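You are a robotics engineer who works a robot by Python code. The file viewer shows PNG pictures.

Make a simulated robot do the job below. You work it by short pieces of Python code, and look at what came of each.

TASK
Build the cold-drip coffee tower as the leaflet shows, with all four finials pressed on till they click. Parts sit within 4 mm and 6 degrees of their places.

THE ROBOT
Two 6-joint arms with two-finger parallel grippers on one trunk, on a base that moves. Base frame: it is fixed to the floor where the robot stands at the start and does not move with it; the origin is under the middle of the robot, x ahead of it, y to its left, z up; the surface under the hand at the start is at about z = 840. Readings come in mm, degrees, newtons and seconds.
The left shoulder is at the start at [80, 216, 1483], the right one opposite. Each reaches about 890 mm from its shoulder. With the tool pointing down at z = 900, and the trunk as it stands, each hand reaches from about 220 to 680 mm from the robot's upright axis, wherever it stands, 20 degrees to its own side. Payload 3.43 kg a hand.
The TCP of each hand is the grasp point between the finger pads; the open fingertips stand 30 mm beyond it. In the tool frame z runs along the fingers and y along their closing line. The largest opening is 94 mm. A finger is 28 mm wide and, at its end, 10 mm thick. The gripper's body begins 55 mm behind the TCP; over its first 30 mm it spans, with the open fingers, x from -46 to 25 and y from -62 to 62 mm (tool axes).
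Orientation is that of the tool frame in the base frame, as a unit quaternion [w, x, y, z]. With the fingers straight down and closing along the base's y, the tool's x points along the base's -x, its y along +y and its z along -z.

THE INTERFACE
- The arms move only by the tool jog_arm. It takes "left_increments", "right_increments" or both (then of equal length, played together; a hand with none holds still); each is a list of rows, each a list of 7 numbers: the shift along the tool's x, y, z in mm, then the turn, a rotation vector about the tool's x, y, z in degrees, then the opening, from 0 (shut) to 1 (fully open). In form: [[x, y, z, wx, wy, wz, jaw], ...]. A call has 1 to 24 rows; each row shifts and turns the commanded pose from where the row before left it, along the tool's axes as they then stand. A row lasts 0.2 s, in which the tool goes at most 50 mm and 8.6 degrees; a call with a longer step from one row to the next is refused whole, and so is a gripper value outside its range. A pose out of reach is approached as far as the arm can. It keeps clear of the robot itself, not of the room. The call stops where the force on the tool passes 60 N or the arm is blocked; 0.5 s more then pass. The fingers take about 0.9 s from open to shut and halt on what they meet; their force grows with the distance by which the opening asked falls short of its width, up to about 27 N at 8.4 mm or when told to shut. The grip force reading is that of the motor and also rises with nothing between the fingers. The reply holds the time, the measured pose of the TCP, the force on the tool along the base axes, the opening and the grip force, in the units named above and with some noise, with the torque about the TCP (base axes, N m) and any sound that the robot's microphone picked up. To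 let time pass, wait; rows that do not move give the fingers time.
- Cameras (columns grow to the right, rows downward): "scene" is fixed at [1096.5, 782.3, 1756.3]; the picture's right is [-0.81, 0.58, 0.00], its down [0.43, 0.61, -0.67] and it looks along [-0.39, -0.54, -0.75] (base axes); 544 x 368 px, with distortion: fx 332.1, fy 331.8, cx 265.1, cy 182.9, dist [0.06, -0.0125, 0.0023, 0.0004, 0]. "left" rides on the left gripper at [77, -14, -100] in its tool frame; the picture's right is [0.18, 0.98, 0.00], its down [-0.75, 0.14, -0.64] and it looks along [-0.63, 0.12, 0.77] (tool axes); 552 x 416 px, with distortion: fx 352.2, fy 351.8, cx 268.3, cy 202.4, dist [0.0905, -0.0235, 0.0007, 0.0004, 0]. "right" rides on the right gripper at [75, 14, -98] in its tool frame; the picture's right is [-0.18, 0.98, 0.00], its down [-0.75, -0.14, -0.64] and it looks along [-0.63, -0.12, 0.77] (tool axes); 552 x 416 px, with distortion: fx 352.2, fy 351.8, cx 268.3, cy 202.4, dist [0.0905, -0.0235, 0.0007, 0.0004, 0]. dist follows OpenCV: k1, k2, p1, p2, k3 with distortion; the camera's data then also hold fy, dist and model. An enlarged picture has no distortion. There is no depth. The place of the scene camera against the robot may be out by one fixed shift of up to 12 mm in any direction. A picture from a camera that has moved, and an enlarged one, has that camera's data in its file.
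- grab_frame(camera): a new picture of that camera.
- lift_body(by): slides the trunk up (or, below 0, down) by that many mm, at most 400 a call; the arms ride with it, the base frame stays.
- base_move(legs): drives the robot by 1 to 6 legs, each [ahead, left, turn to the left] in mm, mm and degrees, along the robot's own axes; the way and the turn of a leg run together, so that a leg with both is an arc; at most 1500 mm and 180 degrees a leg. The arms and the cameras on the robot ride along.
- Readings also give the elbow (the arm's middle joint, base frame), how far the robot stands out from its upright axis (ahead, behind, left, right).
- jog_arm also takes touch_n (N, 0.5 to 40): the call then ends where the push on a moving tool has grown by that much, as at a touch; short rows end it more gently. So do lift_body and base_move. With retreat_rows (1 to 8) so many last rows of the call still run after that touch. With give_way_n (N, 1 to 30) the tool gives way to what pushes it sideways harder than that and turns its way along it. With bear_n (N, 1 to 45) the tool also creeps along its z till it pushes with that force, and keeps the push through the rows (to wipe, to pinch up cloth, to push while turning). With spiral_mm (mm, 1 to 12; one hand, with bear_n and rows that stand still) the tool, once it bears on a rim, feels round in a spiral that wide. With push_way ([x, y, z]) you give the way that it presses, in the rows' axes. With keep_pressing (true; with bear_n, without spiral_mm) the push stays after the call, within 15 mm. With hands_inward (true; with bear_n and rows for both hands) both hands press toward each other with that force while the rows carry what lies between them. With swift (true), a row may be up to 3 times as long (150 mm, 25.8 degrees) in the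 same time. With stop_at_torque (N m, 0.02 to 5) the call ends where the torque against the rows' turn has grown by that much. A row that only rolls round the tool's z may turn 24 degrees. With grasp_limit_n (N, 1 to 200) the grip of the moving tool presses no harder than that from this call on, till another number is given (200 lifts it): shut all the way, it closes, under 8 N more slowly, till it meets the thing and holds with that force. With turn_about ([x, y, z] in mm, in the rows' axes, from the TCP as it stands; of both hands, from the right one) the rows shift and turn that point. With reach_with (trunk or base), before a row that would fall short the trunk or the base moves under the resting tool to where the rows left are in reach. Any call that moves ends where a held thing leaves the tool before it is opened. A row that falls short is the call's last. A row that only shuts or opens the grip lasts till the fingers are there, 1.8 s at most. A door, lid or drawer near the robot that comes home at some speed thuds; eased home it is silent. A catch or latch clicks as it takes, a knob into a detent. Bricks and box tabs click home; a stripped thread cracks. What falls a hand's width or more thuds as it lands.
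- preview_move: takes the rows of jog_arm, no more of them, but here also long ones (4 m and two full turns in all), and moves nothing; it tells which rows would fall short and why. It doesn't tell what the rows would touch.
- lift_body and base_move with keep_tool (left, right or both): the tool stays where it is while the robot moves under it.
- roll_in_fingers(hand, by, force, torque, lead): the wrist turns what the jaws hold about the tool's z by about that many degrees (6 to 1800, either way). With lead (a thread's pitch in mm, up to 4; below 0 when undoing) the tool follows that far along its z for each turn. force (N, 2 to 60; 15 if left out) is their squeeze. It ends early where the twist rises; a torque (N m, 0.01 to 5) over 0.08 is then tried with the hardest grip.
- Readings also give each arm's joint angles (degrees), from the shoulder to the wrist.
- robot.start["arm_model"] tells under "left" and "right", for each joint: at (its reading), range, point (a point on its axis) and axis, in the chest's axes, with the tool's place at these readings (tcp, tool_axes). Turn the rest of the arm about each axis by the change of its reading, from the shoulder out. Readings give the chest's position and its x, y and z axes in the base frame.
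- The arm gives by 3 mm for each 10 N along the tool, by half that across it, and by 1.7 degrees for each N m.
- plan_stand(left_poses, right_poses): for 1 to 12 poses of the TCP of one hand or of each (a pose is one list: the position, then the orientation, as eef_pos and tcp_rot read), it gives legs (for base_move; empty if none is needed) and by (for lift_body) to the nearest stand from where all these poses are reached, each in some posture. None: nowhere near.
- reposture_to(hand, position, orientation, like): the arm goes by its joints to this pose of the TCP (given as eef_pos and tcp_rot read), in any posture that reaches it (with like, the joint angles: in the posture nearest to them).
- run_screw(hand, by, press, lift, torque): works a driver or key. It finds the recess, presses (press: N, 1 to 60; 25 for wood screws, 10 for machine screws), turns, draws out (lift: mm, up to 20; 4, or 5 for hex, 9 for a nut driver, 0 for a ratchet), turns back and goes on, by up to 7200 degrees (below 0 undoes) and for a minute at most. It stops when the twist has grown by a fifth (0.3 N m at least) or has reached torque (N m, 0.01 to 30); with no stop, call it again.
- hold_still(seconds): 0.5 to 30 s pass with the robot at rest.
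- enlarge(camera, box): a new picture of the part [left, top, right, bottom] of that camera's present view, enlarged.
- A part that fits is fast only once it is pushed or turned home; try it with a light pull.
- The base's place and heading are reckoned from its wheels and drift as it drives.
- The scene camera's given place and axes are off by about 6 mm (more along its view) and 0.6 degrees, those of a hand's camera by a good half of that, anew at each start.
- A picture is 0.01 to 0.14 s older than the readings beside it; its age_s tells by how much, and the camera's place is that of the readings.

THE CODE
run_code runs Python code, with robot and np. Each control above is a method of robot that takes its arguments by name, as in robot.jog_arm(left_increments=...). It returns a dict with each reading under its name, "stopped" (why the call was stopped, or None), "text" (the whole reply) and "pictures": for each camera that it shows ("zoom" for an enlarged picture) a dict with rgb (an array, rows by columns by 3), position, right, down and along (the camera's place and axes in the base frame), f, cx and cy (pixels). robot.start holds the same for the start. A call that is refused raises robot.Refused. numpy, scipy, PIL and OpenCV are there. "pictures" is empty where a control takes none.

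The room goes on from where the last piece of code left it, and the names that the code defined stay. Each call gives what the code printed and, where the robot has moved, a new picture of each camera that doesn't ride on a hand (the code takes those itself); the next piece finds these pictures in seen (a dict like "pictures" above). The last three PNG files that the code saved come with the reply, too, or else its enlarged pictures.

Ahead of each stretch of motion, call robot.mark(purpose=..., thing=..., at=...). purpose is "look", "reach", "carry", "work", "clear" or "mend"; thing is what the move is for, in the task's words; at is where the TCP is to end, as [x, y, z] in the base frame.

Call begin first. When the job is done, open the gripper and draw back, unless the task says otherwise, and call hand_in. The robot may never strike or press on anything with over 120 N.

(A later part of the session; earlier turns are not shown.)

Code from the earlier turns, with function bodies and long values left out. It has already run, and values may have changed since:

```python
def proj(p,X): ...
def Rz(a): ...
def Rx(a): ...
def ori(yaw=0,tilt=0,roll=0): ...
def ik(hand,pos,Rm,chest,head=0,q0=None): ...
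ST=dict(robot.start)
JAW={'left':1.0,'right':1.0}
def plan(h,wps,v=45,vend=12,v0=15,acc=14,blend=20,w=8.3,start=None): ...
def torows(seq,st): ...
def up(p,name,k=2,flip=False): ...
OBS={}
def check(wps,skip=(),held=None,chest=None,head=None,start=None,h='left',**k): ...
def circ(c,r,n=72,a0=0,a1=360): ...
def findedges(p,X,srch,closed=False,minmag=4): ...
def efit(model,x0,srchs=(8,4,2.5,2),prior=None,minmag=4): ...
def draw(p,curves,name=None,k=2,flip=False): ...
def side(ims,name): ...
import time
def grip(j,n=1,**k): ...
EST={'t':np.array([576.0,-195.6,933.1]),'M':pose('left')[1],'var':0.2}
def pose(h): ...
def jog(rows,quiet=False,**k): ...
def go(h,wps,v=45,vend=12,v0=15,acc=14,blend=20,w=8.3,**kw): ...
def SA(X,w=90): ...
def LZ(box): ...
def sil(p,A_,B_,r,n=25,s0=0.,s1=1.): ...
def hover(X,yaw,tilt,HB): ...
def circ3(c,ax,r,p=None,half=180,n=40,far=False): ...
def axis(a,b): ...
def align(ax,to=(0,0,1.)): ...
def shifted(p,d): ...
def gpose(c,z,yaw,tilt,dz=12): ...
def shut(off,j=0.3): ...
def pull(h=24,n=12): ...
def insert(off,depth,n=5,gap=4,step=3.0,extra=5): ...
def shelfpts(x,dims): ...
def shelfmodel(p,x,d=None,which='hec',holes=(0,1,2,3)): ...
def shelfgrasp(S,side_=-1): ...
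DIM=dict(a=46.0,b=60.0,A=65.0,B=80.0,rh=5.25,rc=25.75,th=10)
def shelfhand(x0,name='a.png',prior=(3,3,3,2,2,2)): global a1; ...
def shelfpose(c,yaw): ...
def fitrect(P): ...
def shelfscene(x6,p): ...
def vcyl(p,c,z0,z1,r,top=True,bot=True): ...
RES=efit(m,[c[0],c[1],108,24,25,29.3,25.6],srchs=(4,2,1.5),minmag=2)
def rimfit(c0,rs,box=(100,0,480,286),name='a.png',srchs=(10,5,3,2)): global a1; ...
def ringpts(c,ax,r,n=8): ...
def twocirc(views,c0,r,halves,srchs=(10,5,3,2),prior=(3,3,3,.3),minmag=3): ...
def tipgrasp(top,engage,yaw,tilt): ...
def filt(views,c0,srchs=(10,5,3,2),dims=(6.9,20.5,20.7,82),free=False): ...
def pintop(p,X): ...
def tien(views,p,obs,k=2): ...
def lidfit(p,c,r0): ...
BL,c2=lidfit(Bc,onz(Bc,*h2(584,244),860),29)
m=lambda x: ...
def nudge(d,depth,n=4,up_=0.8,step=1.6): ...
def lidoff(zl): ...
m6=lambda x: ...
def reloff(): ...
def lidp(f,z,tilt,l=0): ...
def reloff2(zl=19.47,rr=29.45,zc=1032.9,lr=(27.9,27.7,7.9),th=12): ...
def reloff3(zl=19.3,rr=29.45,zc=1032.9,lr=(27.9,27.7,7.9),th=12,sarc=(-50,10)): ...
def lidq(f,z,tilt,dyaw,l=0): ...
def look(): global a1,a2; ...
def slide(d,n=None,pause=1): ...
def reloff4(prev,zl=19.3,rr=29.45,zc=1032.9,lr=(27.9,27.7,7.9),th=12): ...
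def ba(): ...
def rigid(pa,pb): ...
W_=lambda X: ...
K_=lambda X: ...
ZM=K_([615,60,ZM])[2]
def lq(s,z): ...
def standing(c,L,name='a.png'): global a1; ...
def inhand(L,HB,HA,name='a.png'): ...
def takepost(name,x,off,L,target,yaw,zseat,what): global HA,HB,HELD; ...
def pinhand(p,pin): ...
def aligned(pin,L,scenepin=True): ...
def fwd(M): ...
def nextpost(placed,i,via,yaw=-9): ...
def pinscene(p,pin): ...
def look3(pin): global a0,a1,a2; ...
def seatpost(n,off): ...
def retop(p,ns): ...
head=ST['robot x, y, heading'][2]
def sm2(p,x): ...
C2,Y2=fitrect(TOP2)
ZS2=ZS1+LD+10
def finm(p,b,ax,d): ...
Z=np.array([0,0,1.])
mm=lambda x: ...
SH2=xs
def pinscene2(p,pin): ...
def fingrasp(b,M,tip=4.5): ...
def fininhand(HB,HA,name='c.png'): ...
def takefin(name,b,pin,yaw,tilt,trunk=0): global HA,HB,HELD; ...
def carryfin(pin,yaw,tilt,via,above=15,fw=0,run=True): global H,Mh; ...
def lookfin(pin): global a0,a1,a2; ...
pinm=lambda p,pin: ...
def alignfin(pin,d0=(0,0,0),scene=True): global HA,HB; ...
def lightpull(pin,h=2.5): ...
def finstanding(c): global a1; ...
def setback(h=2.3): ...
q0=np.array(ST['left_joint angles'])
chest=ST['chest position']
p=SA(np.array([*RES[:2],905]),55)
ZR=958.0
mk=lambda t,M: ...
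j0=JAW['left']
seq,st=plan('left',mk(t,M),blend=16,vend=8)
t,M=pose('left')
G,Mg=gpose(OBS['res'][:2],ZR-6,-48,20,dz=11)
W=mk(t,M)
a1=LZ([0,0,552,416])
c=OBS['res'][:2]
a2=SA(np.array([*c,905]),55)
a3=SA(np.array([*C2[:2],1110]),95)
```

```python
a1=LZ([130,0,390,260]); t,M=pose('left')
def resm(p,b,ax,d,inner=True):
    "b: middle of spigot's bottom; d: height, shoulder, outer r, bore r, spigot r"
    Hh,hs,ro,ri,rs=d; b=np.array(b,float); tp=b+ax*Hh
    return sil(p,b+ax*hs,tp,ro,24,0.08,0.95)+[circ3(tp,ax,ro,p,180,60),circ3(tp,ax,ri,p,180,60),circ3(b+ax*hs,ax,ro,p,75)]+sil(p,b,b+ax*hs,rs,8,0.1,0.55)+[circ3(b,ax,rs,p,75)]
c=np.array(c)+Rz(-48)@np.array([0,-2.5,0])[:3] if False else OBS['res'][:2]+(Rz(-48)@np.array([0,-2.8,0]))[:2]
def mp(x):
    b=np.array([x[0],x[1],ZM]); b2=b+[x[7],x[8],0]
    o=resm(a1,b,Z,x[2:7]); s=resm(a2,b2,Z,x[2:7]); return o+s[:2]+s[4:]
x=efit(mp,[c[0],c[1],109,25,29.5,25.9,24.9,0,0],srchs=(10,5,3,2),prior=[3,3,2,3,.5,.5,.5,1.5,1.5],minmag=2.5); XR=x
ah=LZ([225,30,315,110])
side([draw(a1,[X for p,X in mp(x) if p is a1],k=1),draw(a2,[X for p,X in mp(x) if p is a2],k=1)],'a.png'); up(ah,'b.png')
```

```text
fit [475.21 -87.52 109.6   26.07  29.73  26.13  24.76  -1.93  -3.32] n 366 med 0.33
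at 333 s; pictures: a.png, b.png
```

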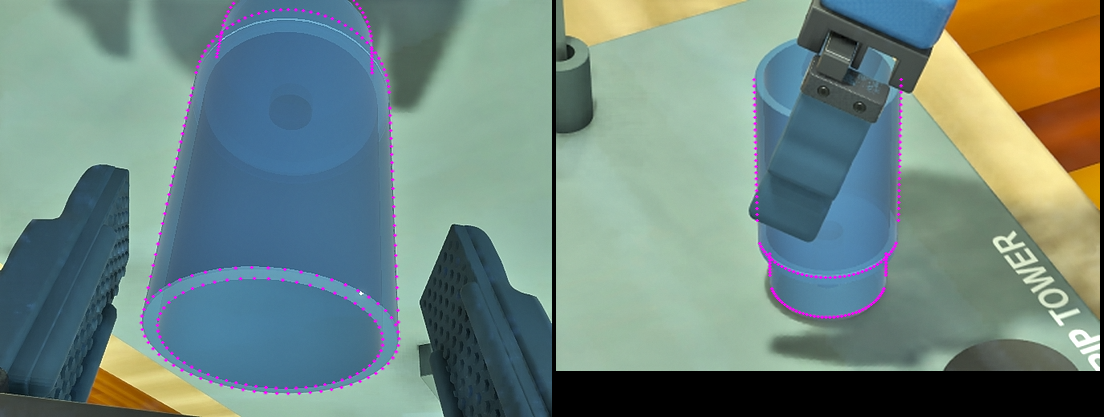

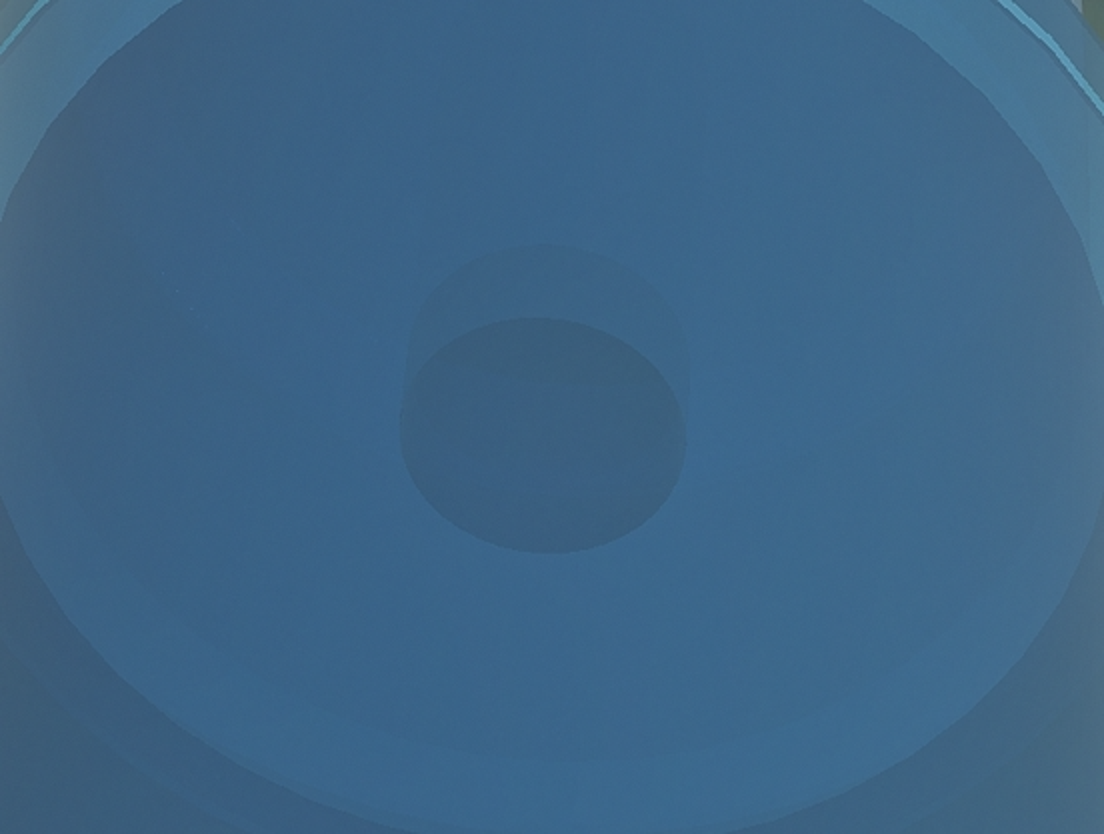

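```python
b=np.array([XR[0],XR[1],ZM])
az_=SA(b+[0,0,15],26); a4=LZ([200,0,350,113])
draw(az_,[circ(b,24.8,48),circ(b+[0,0,26],29.7,48)],'a.png',k=2); draw(a4,[circ(b,24.8,48),circ(b+[0,0,26],29.7,48),circ(b+[0,0,30],26.1,48),circ(b+[0,0,30],6.5,24)],'b.png',k=2)
```

```text
at 333 s; pictures: a.png, b.png
```

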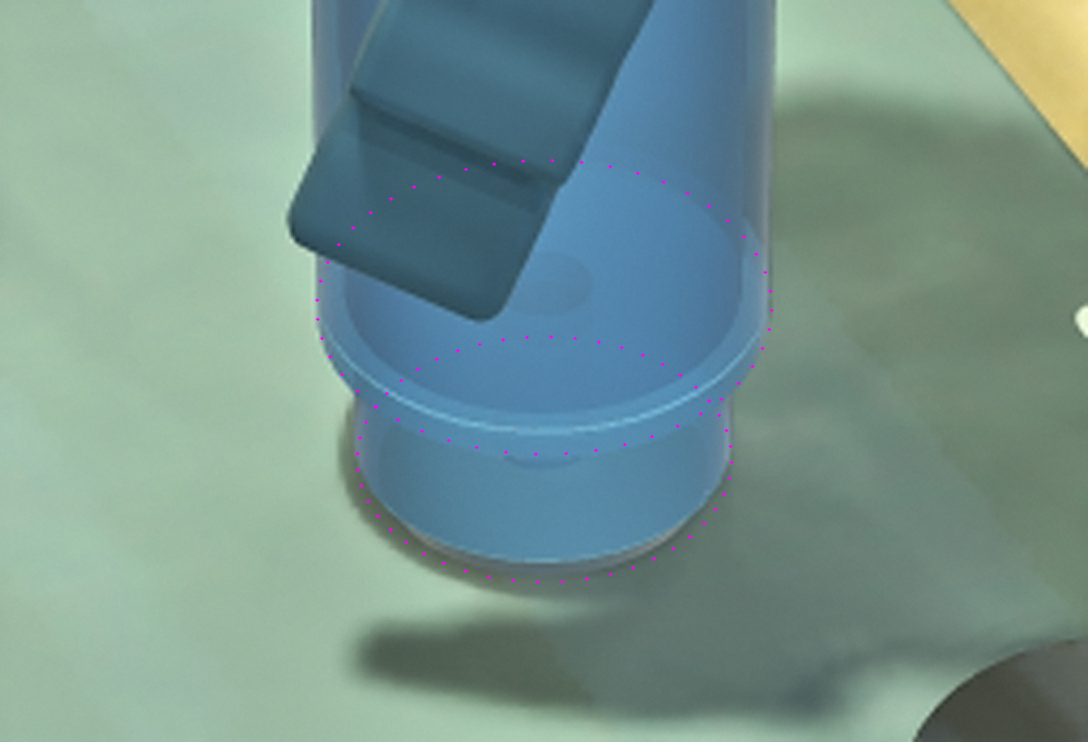

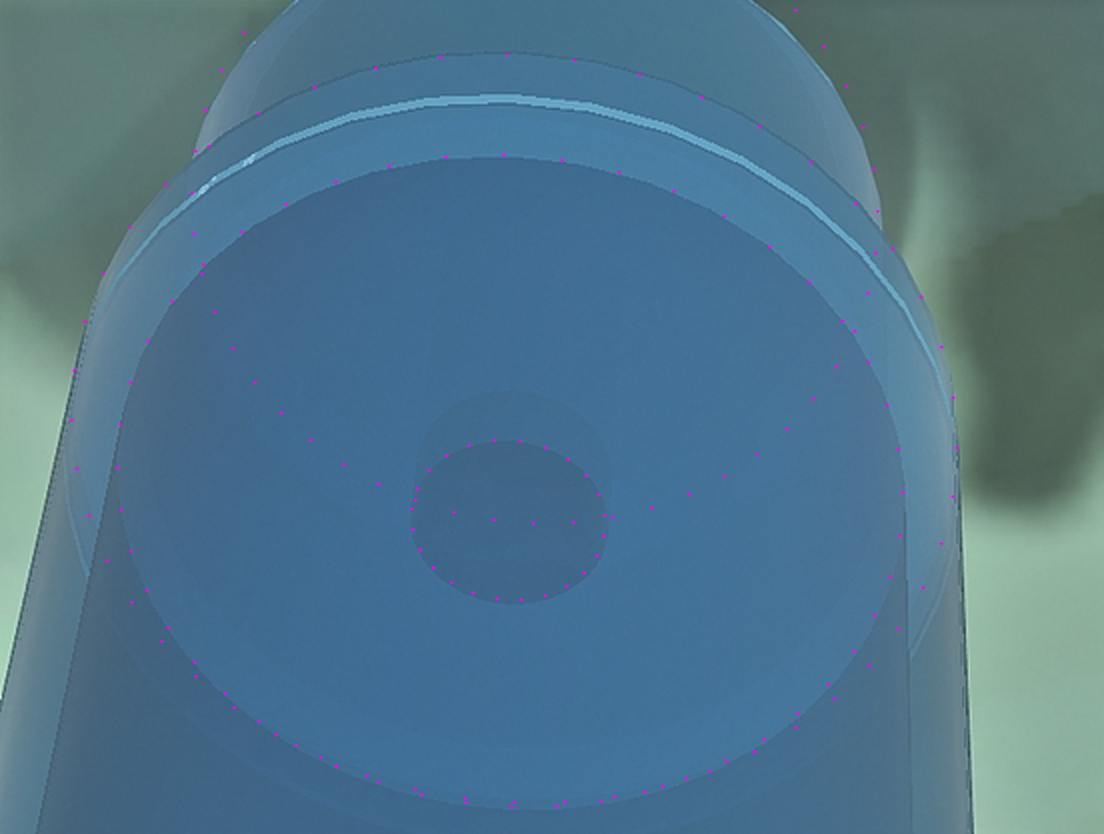

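```python
RD=np.array([109.6,26.0,29.7,26.1,24.9]); t,M=pose('left')
off=M.T@(np.array([b[0],b[1],t[2]-11])-t); print(off)
r=shut([off[0],off[1]+0.3],0.72)
def resinhand(HB,HA,name='c.png'):
    t,M=pose('left'); a=LZ([130,0,390,260]); ax=M@HA
    def mp(x):
        b=x[:3]; A_=axis(*x[3:5]); tp=b+A_*RD[0]
        return sil(a,b+A_*26,tp,RD[2],12,0.08,0.4)+[circ3(tp,A_,RD[2],a,60,24),circ3(tp,A_,RD[3],a,65,24),circ3(tp,A_,RD[3],a,65,24,far=True),circ3(b+A_*26,A_,RD[2],a,75),circ3(b+A_*30,A_,RD[3],a,90),circ3(b+A_*30,A_,6.6,a,180,24)]
    x0=[*(t+M@HB),np.degrees(np.arctan2(ax[0],ax[2])),np.degrees(np.arctan2(ax[1],ax[2]))]
    x=efit(mp,x0,srchs=(4,3,2),prior=[2,2,1,1,1],minmag=1.5); draw(a,[X for p,X in mp(x)],name,k=1)
    hb,ha=M.T@(x[:3]-t),M.T@axis(*x[3:5]); print('HB',hb,'change',hb-HB,'axis',x[3:5]); return hb,ha
t,M=pose('left'); HB=M.T@(b-t); HB[1]=-0.1; HA=M.T@Z
robot.mark(purpose='carry',thing='blue reservoir',at=hover([*SH2[:2],ZS2-26],13,20,HB)[0].tolist())
r=pull(24,n=6); assert not r['stopped']; OBS.pop('res'); time.sleep(.3); HB,HA=resinhand(HB,HA)
```

```text
[-0.   -2.98 11.7 ]
t 334.7 est [473.12 -84.44 952.12] inn [ 0.88 -0.23  0.43] F [-0.3, 0.2, 0.6] T [0.03, -0.03, -0.04] gap 60.2 gf 26.9 ch 1505.4 | stop:  []
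t 336.3 est [473.23 -84.84 976.48] inn [ 0.37 -1.28  1.15] F [0.0, 0.4, -1.6] T [0.0, -0.02, 0.03] gap 59.7 gf 26.3 ch 1505.4 | stop:  []
fit [473.99 -86.78 875.27  -0.37   0.91] n 198 med 0.6
HB [32.64 -0.8  95.83] change [ 1.02 -0.7  -2.24] axis [-0.37  0.91]
at 336 s; pictures: scene, c.png
```

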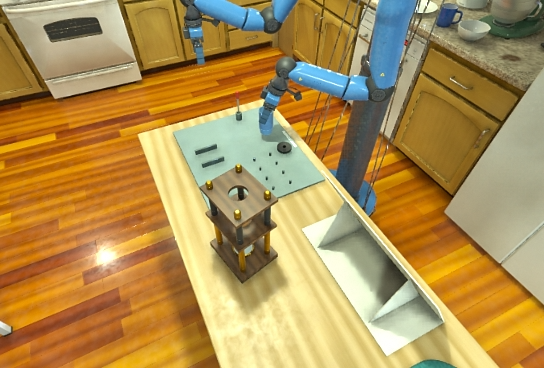

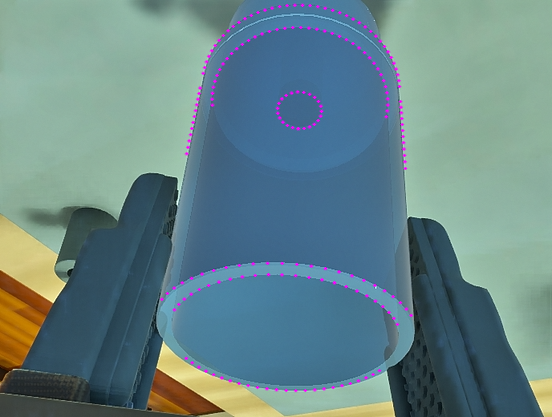

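```python
t,M=pose('left'); a1=LZ([130,0,390,260]); bb=t+M@HB; a2=SA(bb+[0,0,50],55)
def resm2(p,b,A_,hand=True):
    tp=b+A_*RD[0]
    if hand: return sil(p,b+A_*26,tp,RD[2],14,0.08,0.45)+[circ3(tp,A_,RD[2],p,60,24),circ3(tp,A_,RD[3],p,65,24),circ3(tp,A_,RD[3],p,65,24,far=True),circ3(tp,A_,RD[2],p,50,20,far=True),circ3(b+A_*26,A_,RD[2],p,75),circ3(b+A_*30,A_,RD[3],p,90),circ3(b+A_*30,A_,6.6,p,180,24)]
    return sil(p,b+A_*26,tp,RD[2],24,0.05,0.95)+sil(p,b,b+A_*26,RD[4],8,0.15,0.55)+[circ3(b+A_*26,A_,RD[2],p,75),circ3(b+A_*30.2,A_,RD[2],p,60)]
mp=lambda x:resm2(a1,x[:3],axis(*x[3:5]))
x=efit(mp,[475.5,-86.5,873.5,0,0],srchs=(10,6,3,2),prior=[3,3,2,2,2],minmag=1.5); xh=x
ms=lambda x:resm2(a2,x[:3],axis(*x[3:5]),False)
print('HB',M.T@(x[:3]-t))
side([draw(a1,[X for p,X in mp(x)],k=1),draw(a2,[X for p,X in ms(x)],k=1)],'a.png'); up(LZ([260,120,400,225]),'b.png')
```

```text
fit [474.38 -87.13 873.28   0.28   0.37] n 227 med 0.29
HB [32.82 -0.75 97.88]
at 336 s; pictures: a.png, b.png
```

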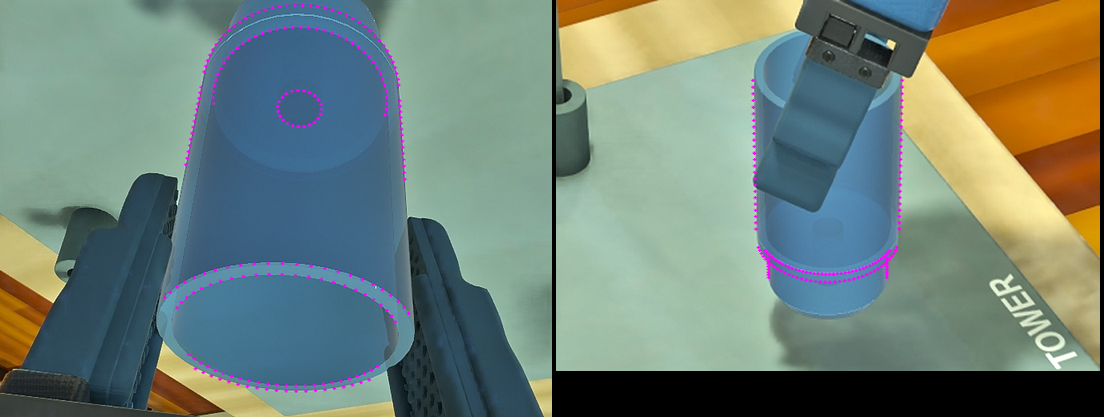

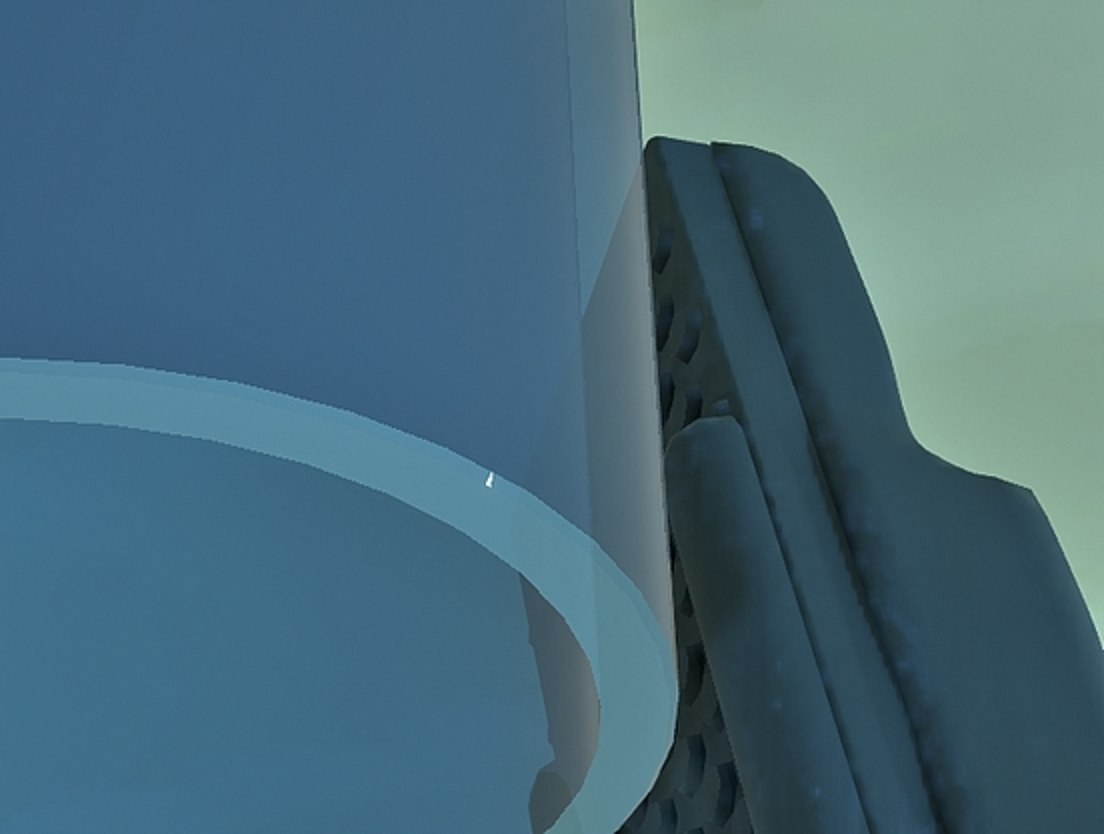

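```python
HB=M.T@(xh[:3]-t); HA=M.T@axis(*xh[3:5])
HELD=(np.vstack([circ3(HB+HA*s,HA,r_,None,180,16)[1] for s,r_ in ((0,25),(13,25),(26,30),(50,30),(80,30),(109,30))]),0)
Mh=ori(12,20); Mh=align(Mh@HA)@Mh; H=np.array([*SH2[:2],ZS2+13])-Mh@HB; print(H)
W=[([540,-50,1040],ori(-40,20)),([780,90,1205],ori(-10,20)),([848,185,1254],ori(2,20)),([846,262,1254],ori(8,20)),(H,Mh)]
check(W,held=HELD,blend=30,v=40,vend=7,acc=10,v0=12)
seq,st=plan('left',W,blend=30,v=40,vend=7,acc=10,v0=12); print(robot.preview_move(left_increments=torows(seq,st))['text'])
```

```text
[ 843.35  311.92 1239.67]
rows 20 ikerr 0.0 {'arm': (154, 'leaflet', 19), 'body': (130, 'needle', 0), 'cam': (147, 'NRd', 19), 'fing': (80, 'FRd', 17), 'held': (12, 'sh2', 19)} J4 89.0 122.0 J6min -114.0 qend [  32.6    41.22    0.     88.62   -0.14 -110.02   -1.17]
every row is in reach
at 336 s; pictures: scene
```

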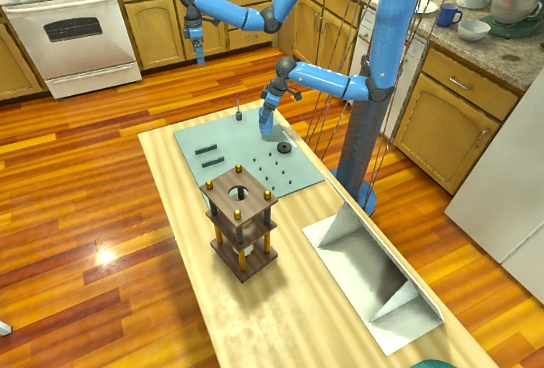

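```python
p=SA(np.array([*C2[:2],1110]),95)
mm=lambda x:shelfmodel(p,np.r_[x[:2],ZS2,x[2],0,0],dict(DIM,a=46.1,b=60.1,A=65.0,B=80.1),which='ec')
xs=efit(mm,SH2[:3],srchs=(4,3,2)); SH6=np.r_[xs[:2],ZS2,xs[2],0,0]
r=go('left',W,blend=30,v=40,vend=7,acc=10,v0=12); time.sleep(1.0)
t,M=pose('left'); a0=LZ([0,0,552,416]); a1=LZ([130,0,390,260]); bb=t+M@HB; a2=SA(bb+[0,0,25],70); ax=M@HA
draw(a0,[X for p,X in shelfmodel(a0,SH6,which='ec')]+[X for p,X in resm2(a0,bb,ax)],'a.png',k=2)
draw(a2,[X for p,X in shelfmodel(a2,SH6,which='ec')]+[X for p,X in resm2(a2,bb,ax,False)],'b.png',k=2)
```

```text
fit [845.29 312.81   4.17] n 162 med 0.42
t 340.8 est [ 843.15  314.81 1238.75] inn [-0.2   2.89 -0.92] F [0.3, -0.2, -1.1] T [0.0, 0.0, 0.03] gap 59.7 gf 26.2 ch 1505.4 | stop:  []
at 341 s; pictures: scene, a.png, b.png
```

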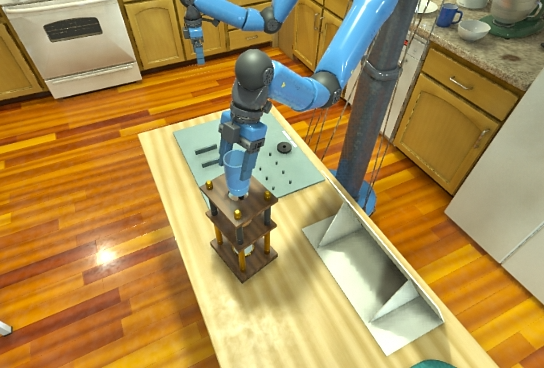

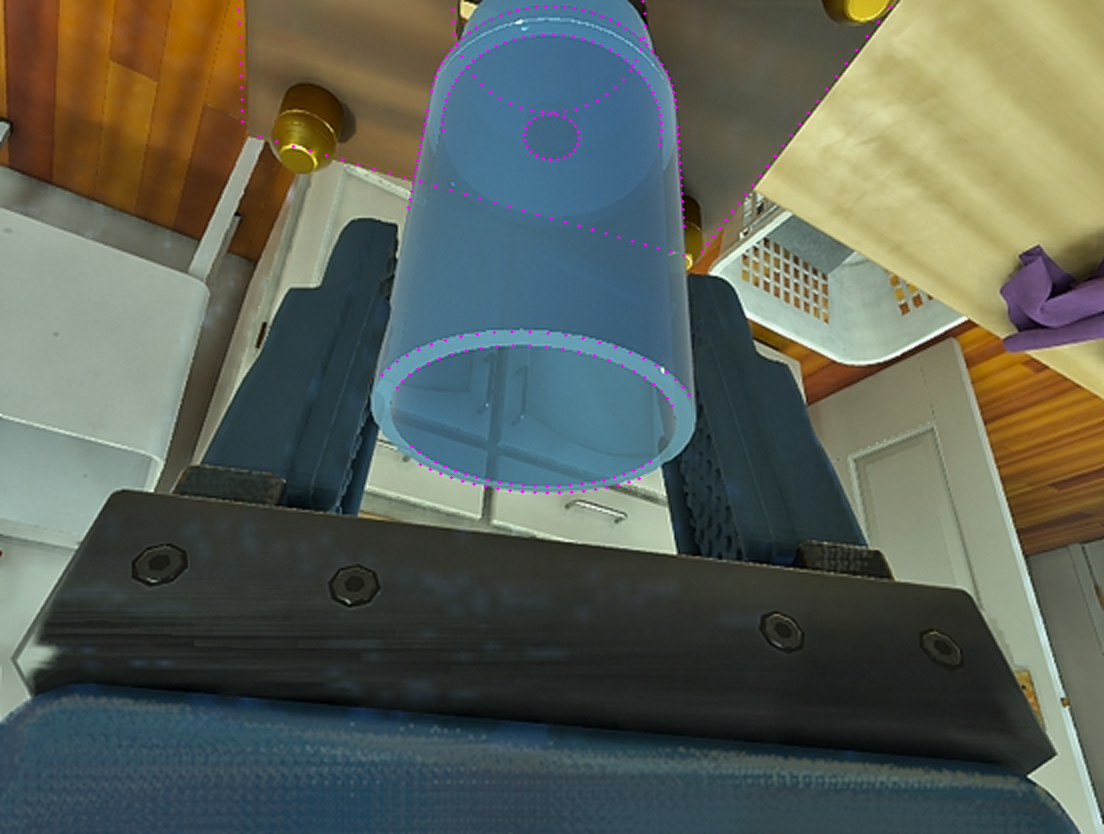

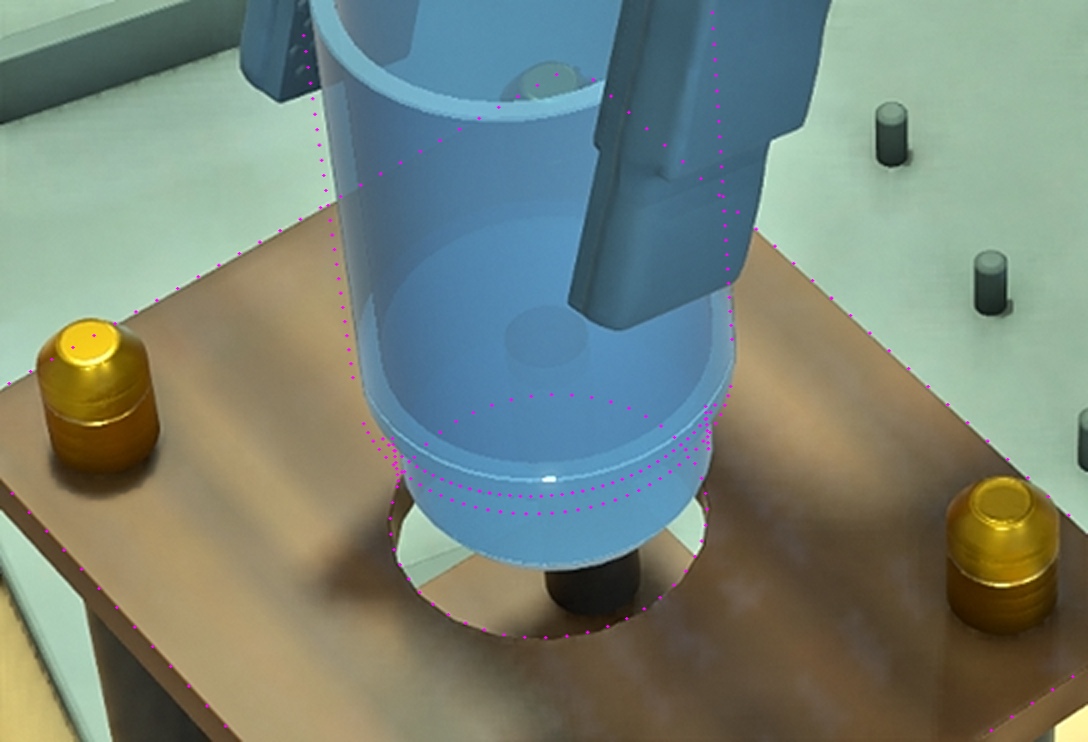

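```python
f_,_=shelfpts(SH6,DIM)
sm=[f_(np.linspace([-5,-80.1,0],[60,-80.1,0],24)),f_(np.linspace([-25,80.1,0],[30,80.1,0],24)),f_(np.linspace([65,-50,0],[65,-38,0],6))]
for p in (a0,a1,a2): findedges(p,circ(bb,3),2)
mh=lambda x:resm2(a1,x[:3],axis(*x[3:5]))
xh=efit(mh,[*bb,0,0],srchs=(5,3,2),prior=[3,3,2,2,2],minmag=1.5); print('in hand change',M.T@(xh[:3]-t)-HB)
def mj(x):
    d=x[5:8]; A_=axis(*x[3:5]); tp=x[:3]+A_*RD[0]; b=x[:3]
    o=resm2(shifted(a1,d),b,A_)+[(shifted(a0,d),X) for X in sm]
    s=sil(a2,b+A_*26,tp,RD[2],24,0.05,0.95)
    o+=[s[0],(a2,s[1][1][:7])] if proj(a2,s[0][1])[0,0]<proj(a2,s[1][1])[0,0] else [s[1],(a2,s[0][1][:7])]
    o+=sil(a2,b,b+A_*26,RD[4],8,0.15,0.5)+[circ3(b+A_*26,A_,RD[2],a2,75),circ3(b+A_*30,A_,6.6,a2,180,24),circ3(b+A_*30,A_,RD[3],a2,70)]
    return o
xj=efit(mj,[xh[0]-1.5,xh[1]-1.5,xh[2]+1,xh[3],xh[4],-1.5,-1.5,1],srchs=(6,4,2.5,2),prior=[3,3,2,1,1,2,2,2],minmag=1.5)
print('off',SH6[:3]-xj[:3])
c=mj(xj); draw(a2,[X for p,X in c if p is a2],'b.png',k=2); draw(shifted(a0,xj[5:8]),sm+[X for p,X in resm2(a0,xj[:3],axis(*xj[3:5]))],'a.png',k=1)
```

```text
fit [ 845.26  315.54 1135.42    0.13   -0.03] n 227 med 0.33
in hand change [-0.29 -0.01  0.21]
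fit [ 843.12  313.86 1136.36   -0.01   -0.05   -2.22   -1.68    0.9 ] n 413 med 0.26
off [  2.17  -1.05 -12.91]
at 341 s; pictures: b.png, a.png
```

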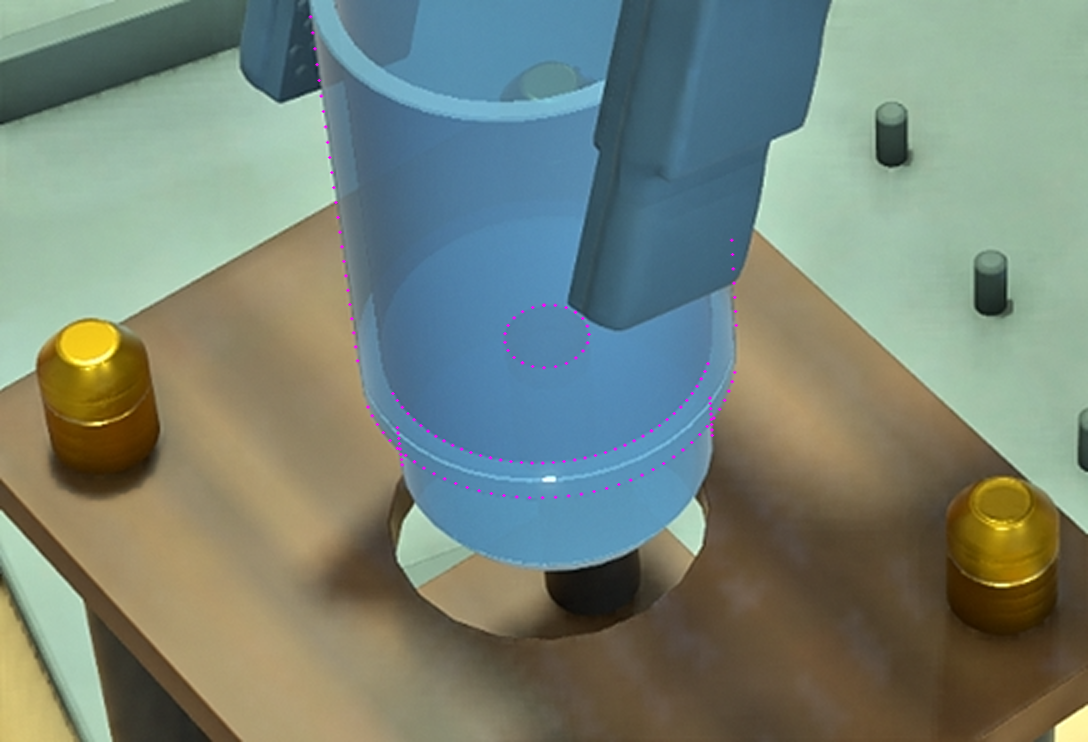

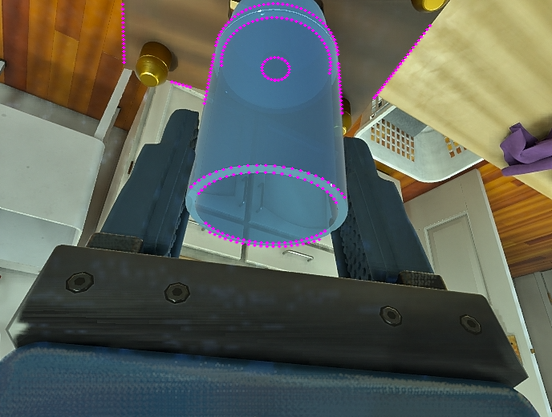

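```python
EST['t']=EST['t']+xj[5:8]
r=insert([1.9,-1.05,-12.9],26,n=4,extra=4,step=3.0); time.sleep(.3)
t,M=pose('left'); a0=LZ([0,0,552,416]); a2=SA(np.array([*SH6[:2],1150]),70); bs=np.array([*SH6[:2],ZS2-26])
side([a0['rgb'],draw(a2,[X for p,X in resm2(a2,bs,Z,False)],k=1)],'a.png')
```

```text
t 344.7 est [ 845.34  312.46 1201.24] inn None F [-0.1, -0.6, -1.6] T [-0.02, -0.02, 0.03] gap 59.7 gf 25.7 ch 1505.3 | stop: stopped in row 16 (left hand): the force on the tool changed by as much as was asked []
past the top by 25.5 of 26
at 345 s; pictures: scene, a.png
```

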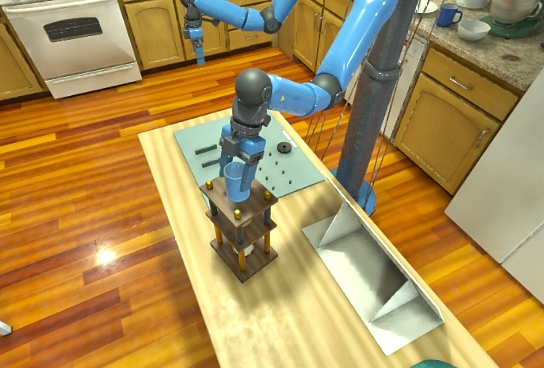

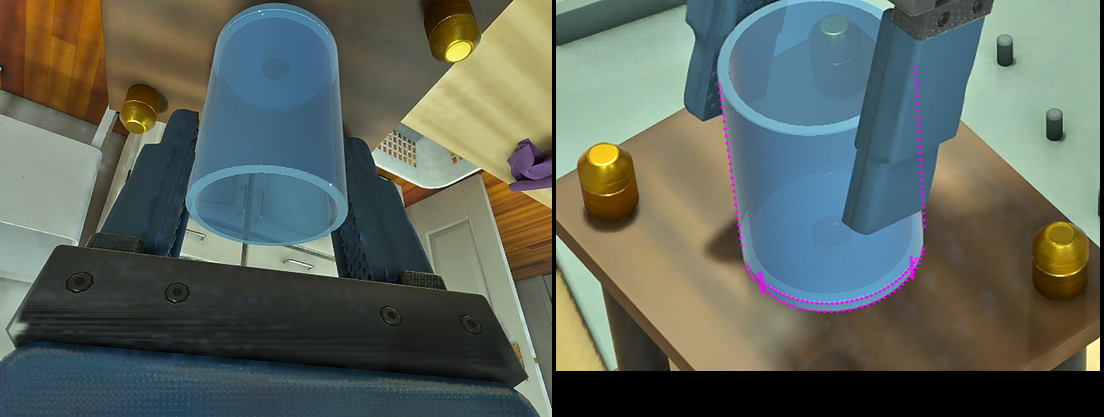

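```python
ZRT=ZS2+83.6; OBS['resT']=np.array([*SH6[:2],29.7,1123,ZRT])
t,M=pose('left'); TN=38
def needlegrasp(top,yaw,tilt=TN):
    Mg=ori(yaw,tilt); return np.array(top)-[0,0,12]-Mg@np.array([0,-0.2,18]),Mg
G,Mg=needlegrasp([*OBS['needle'][:2],987],-56); print(G)
mk=lambda t,M:[(t-fwd(M)*62+[0,0,14],ori(10,27),0.9),([690,130,1170],ori(-12,33),0.7),([530,-100,1080],ori(-45,TN),0.45),(G-Mg[:,2]*60,Mg,0.4),(G-Mg[:,2]*8,Mg,0.4)]
j0=JAW['left']; JAW['left']=0.9; check(mk(t,M),skip=('sh2',),blend=20); 
seq,st=plan('left',mk(t,M),blend=20,vend=8); JAW['left']=j0; print(robot.preview_move(left_increments=torows(seq,st))['text'])
```

```text
[ 498.12 -242.99  989.18]
rows 19 ikerr 0.0 {'arm': (83, 'resT', 0), 'body': (47, 'resT', 0), 'cam': (83, 'resT', 0), 'fing': (11, 'needle', 18)} J4 92.0 132.0 J6min -108.0 qend [-41.83  -0.52   0.    99.72  -3.79 -61.38   6.1 ]
every row is in reach
at 345 s; pictures: scene
```

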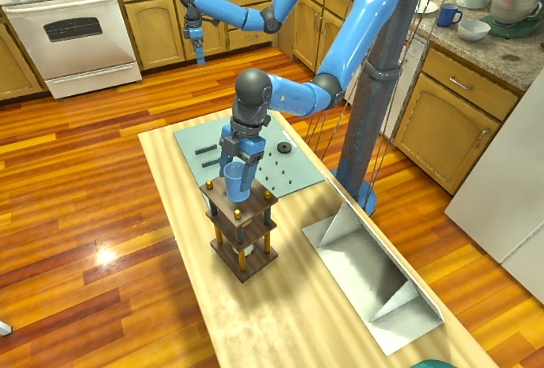

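```python
robot.mark(purpose='clear',thing='blue reservoir',at=(t-fwd(M)*62+[0,0,14]).tolist())
r=grip(0.9); t,M=pose('left')
robot.mark(purpose='reach',thing='valve needle',at=G.tolist())
r=go('left',mk(t,M),blend=20,vend=8); time.sleep(.6)
c=OBS['needle'][:2]; a1=LZ([150,0,410,245]); a2=SA(np.array([*c,925]),70); a3=SA(np.array([*C2[:2],1150]),70)
draw(a1,[circ([*c,987],6.5,24),circ([*c,957],6.5,24)],'a.png',k=2); side([a2['rgb'],a3['rgb']],'b.png')
```

```text
t 345.4 est [ 844.59  312.5  1200.95] inn [-1.48  0.1  -0.58] F [0.0, 0.3, 1.1] T [-0.03, 0.03, -0.01] gap 84.9 gf 0.0 ch 1505.4 | stop:  ['left_mean force: [-0.13, 0.44, -0.38]']
t 349.8 est [ 495.74 -237.92  994.09] inn [ 0.57  1.51 -2.12] F [0.5, 0.2, 0.9] T [0.02, 0.0, -0.03] gap 37.4 gf 0.0 ch 1505.4 | stop:  []
at 350 s; pictures: scene, a.png, b.png
```

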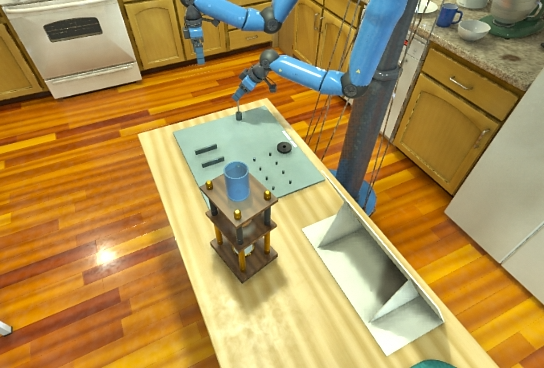

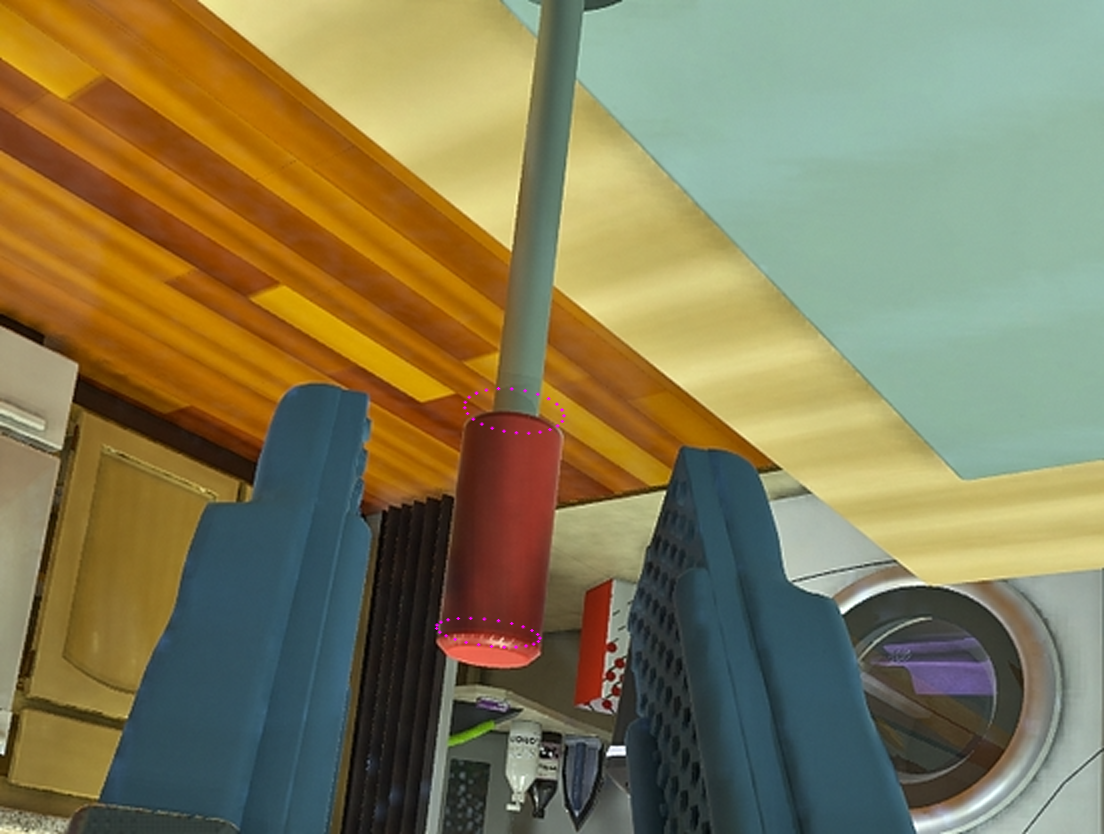

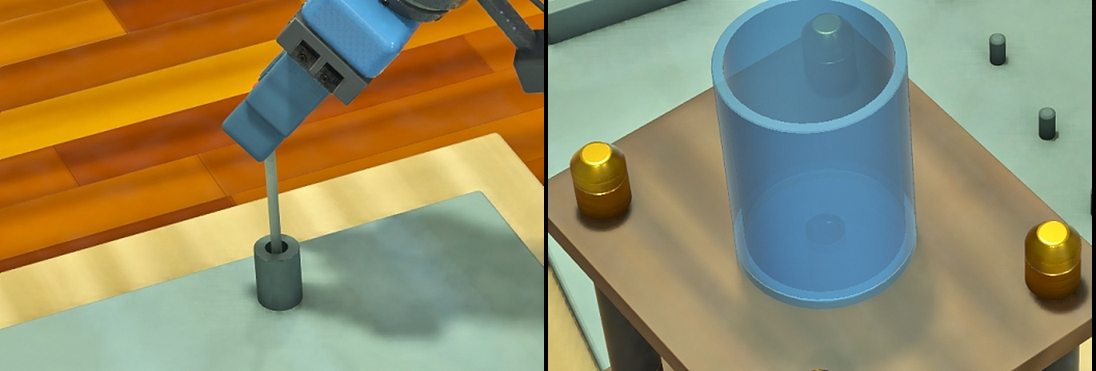

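```python
t,M=pose('left')
def needm(p,tp,A_,d,knob=True,s0=34,s1=88):
    rk,lk,rs=d; tp=np.array(tp,float); o=sil(p,tp-A_*s0,tp-A_*s1,rs,24)
    if knob: o+=sil(p,tp-A_*3,tp-A_*(lk-2),rk,16)+[circ3(tp-A_*lk,A_,rk-0.3,p,60,14),circ3(tp,A_,rk-1.3,p,70,14,far=True)]
    return o
mp=lambda x:needm(a1,x[:3],axis(*x[3:5]),x[5:8])+needm(a2,x[:3]+[x[8],x[9],0],axis(*x[3:5]),x[5:8],False,50,95)
x=efit(mp,[*c,989.5,0,0,6.5,30,3,0,0],srchs=(8,4,3,2),prior=[2,2,2,1,1,.4,2,.3,.6,.6],minmag=2.5); XN=x
side([draw(a1,[X for p,X in mp(x) if p is a1],k=1),draw(a2,[X for p,X in mp(x) if p is a2],k=1)],'a.png')
def resm3(p,x):
    b=np.array([x[0],x[1],ZS2-26]); A_=axis(x[2],x[3]); tp=b+A_*x[4]
    return sil(p,b+A_*26,tp,x[5],24,0.05,0.95)+[circ3(tp,A_,x[5],p,180,60),circ3(tp,A_,x[6],p,180,60),circ3(b+A_*26,A_,x[5],p,75),circ3(b+A_*30,A_,x[7],p,180,24)]
a3=SA(np.array([*C2[:2],1165]),75)
xr=efit(lambda x:resm3(a3,x),[*SH6[:2],0,0,109.6,29.7,26.1,6.6],srchs=(5,3,2),prior=[2,2,.5,.5,1,.4,.4,.4],minmag=1.5); draw(a3,[X for p,X in resm3(a3,xr)],'b.png',k=2)
```

```text
fit [ 504.37 -252.25  990.06    0.01    0.04    6.51   30.2     2.98   -0.02    0.01] n 166 med 0.12
fit [844.93 312.21  -0.06  -0.02 109.33  29.58  26.     6.64] n 240 med 0.21
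at 350 s; pictures: a.png, b.png
```

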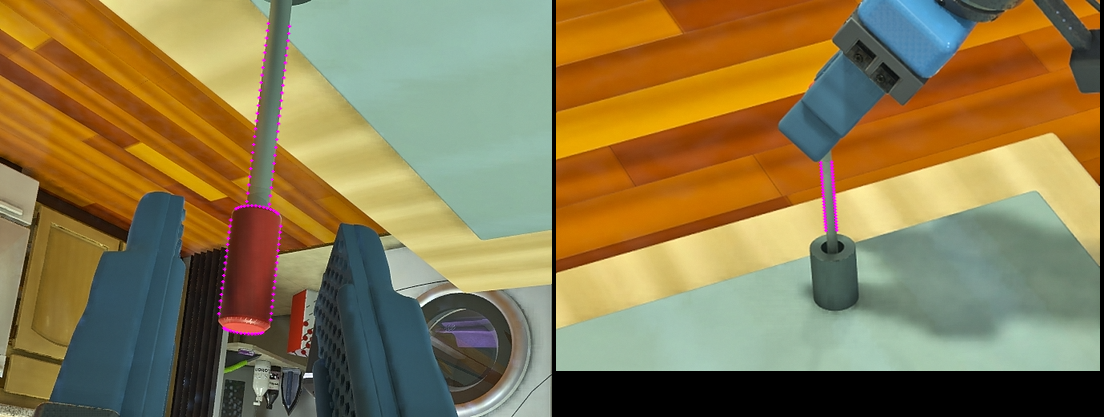

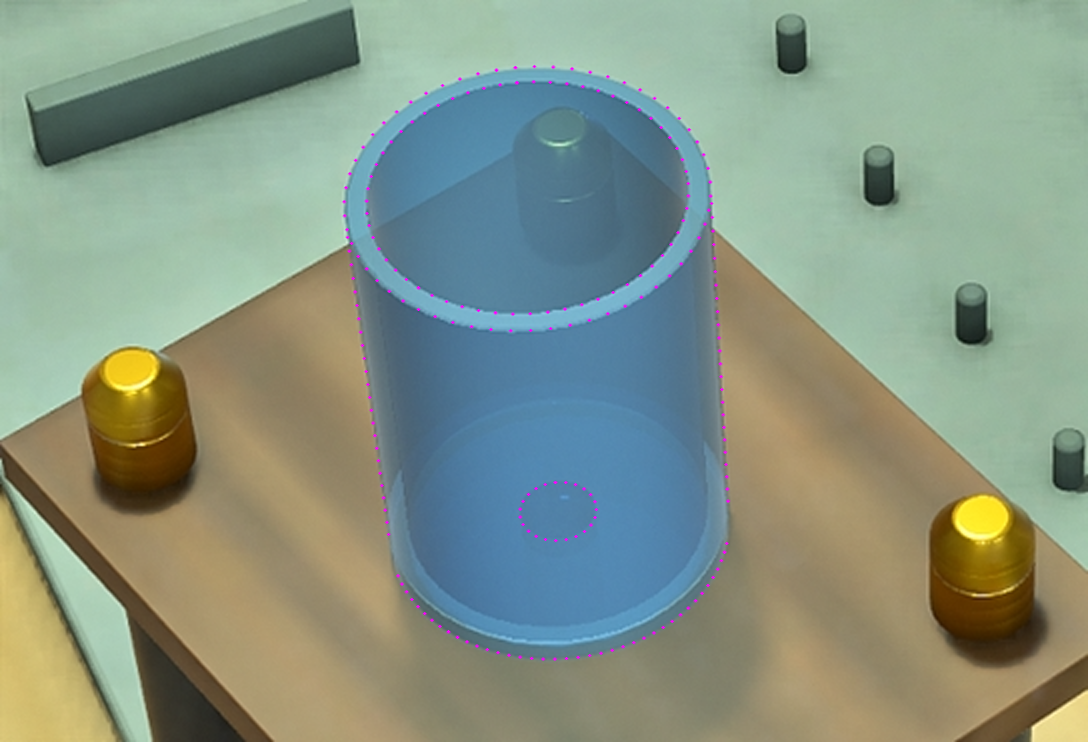

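```python
RC=np.array([xr[0],xr[1]]); ZRT=ZS2-26+xr[4]; ND=XN[5:8]; tp=XN[:3]
t,M=pose('left'); d=M.T@(tp-[0,0,12]-M@np.array([0,-0.1,18])-t); print(d)
r=jog([list(d*.45)+[0,0,0,0.36],list(d*.4)+[0,0,0,0.3],list(d*.15)+[0,0,0,0.26],[0,0,0,0,0,0,0.]])
def needinhand(HT,HA,name='c.png',s1=88):
    t,M=pose('left'); a=LZ([150,0,410,245]); ax=M@HA
    def mp(x):
        tp=x[:3]; A_=axis(*x[3:5]); rk,lk,rs=ND
        return sil(a,tp-A_*34,tp-A_*s1,rs,30)+[circ3(tp-A_*lk,A_,rk-0.3,a,50,14),circ3(tp,A_,rk-1.3,a,50,14,far=True)]
    x0=[*(t+M@HT),np.degrees(np.arctan2(ax[0],ax[2])),np.degrees(np.arctan2(ax[1],ax[2]))]
    x=efit(mp,x0,srchs=(7,4,3,2),prior=[1,1,1,1,1],minmag=2.5); draw(a,[X for p,X in mp(x)],name,k=1)
    ht,ha=M.T@(x[:3]-t),M.T@axis(*x[3:5]); print('HT',ht,'change',ht-HT,'axis',x[3:5]); return ht,ha
t,M=pose('left'); HT=M.T@(tp-t); HA=M.T@Z; HT,HA=needinhand(HT,HA,'b.png',80)
robot.mark(purpose='carry',thing='valve needle',at=needlegrasp([*RC,1240],10)[0].tolist())
M=EST['M']; r=jog([list(M.T@np.array([0,0,s]))+[0,0,0,0] for s in (2,4,5,5,5,5,5,5,5,4)],touch_n=4); time.sleep(.4)
HT,HA=needinhand(HT,HA,'c.png'); t,M=pose('left')
a2=SA(t+M@HT-[0,0,110],45); up(a2,'a.png')
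```

```text
[-3.3  -0.77  4.92]
t 351.2 est [ 498.2  -243.11  992.27] inn [-0.12 -0.22  0.04] F [-0.2, 0.7, 0.7] T [-0.02, 0.02, 0.01] gap 12.0 gf 27.6 ch 1505.4 | stop:  []
fit [ 504.33 -252.37  989.79    0.01    0.06] n 88 med 0.07
HT [-7.23 -0.08  8.79] change [ 0.1  -0.1   0.26] axis [0.01 0.06]
t 353.6 est [ 498.11 -243.32 1037.23] inn [-0.23 -0.54 -0.08] F [-0.5, -0.7, 0.1] T [0.0, -0.01, -0.01] gap 12.0 gf 26.8 ch 1505.4 | stop:  []
fit [ 504.32 -252.7  1034.72   -0.06   -0.08] n 88 med 0.09
HT [-7.32 -0.08  8.91] change [-0.08 -0.    0.12] axis [-0.06 -0.08]
at 354 s; pictures: scene, b.png, c.png, a.png
```

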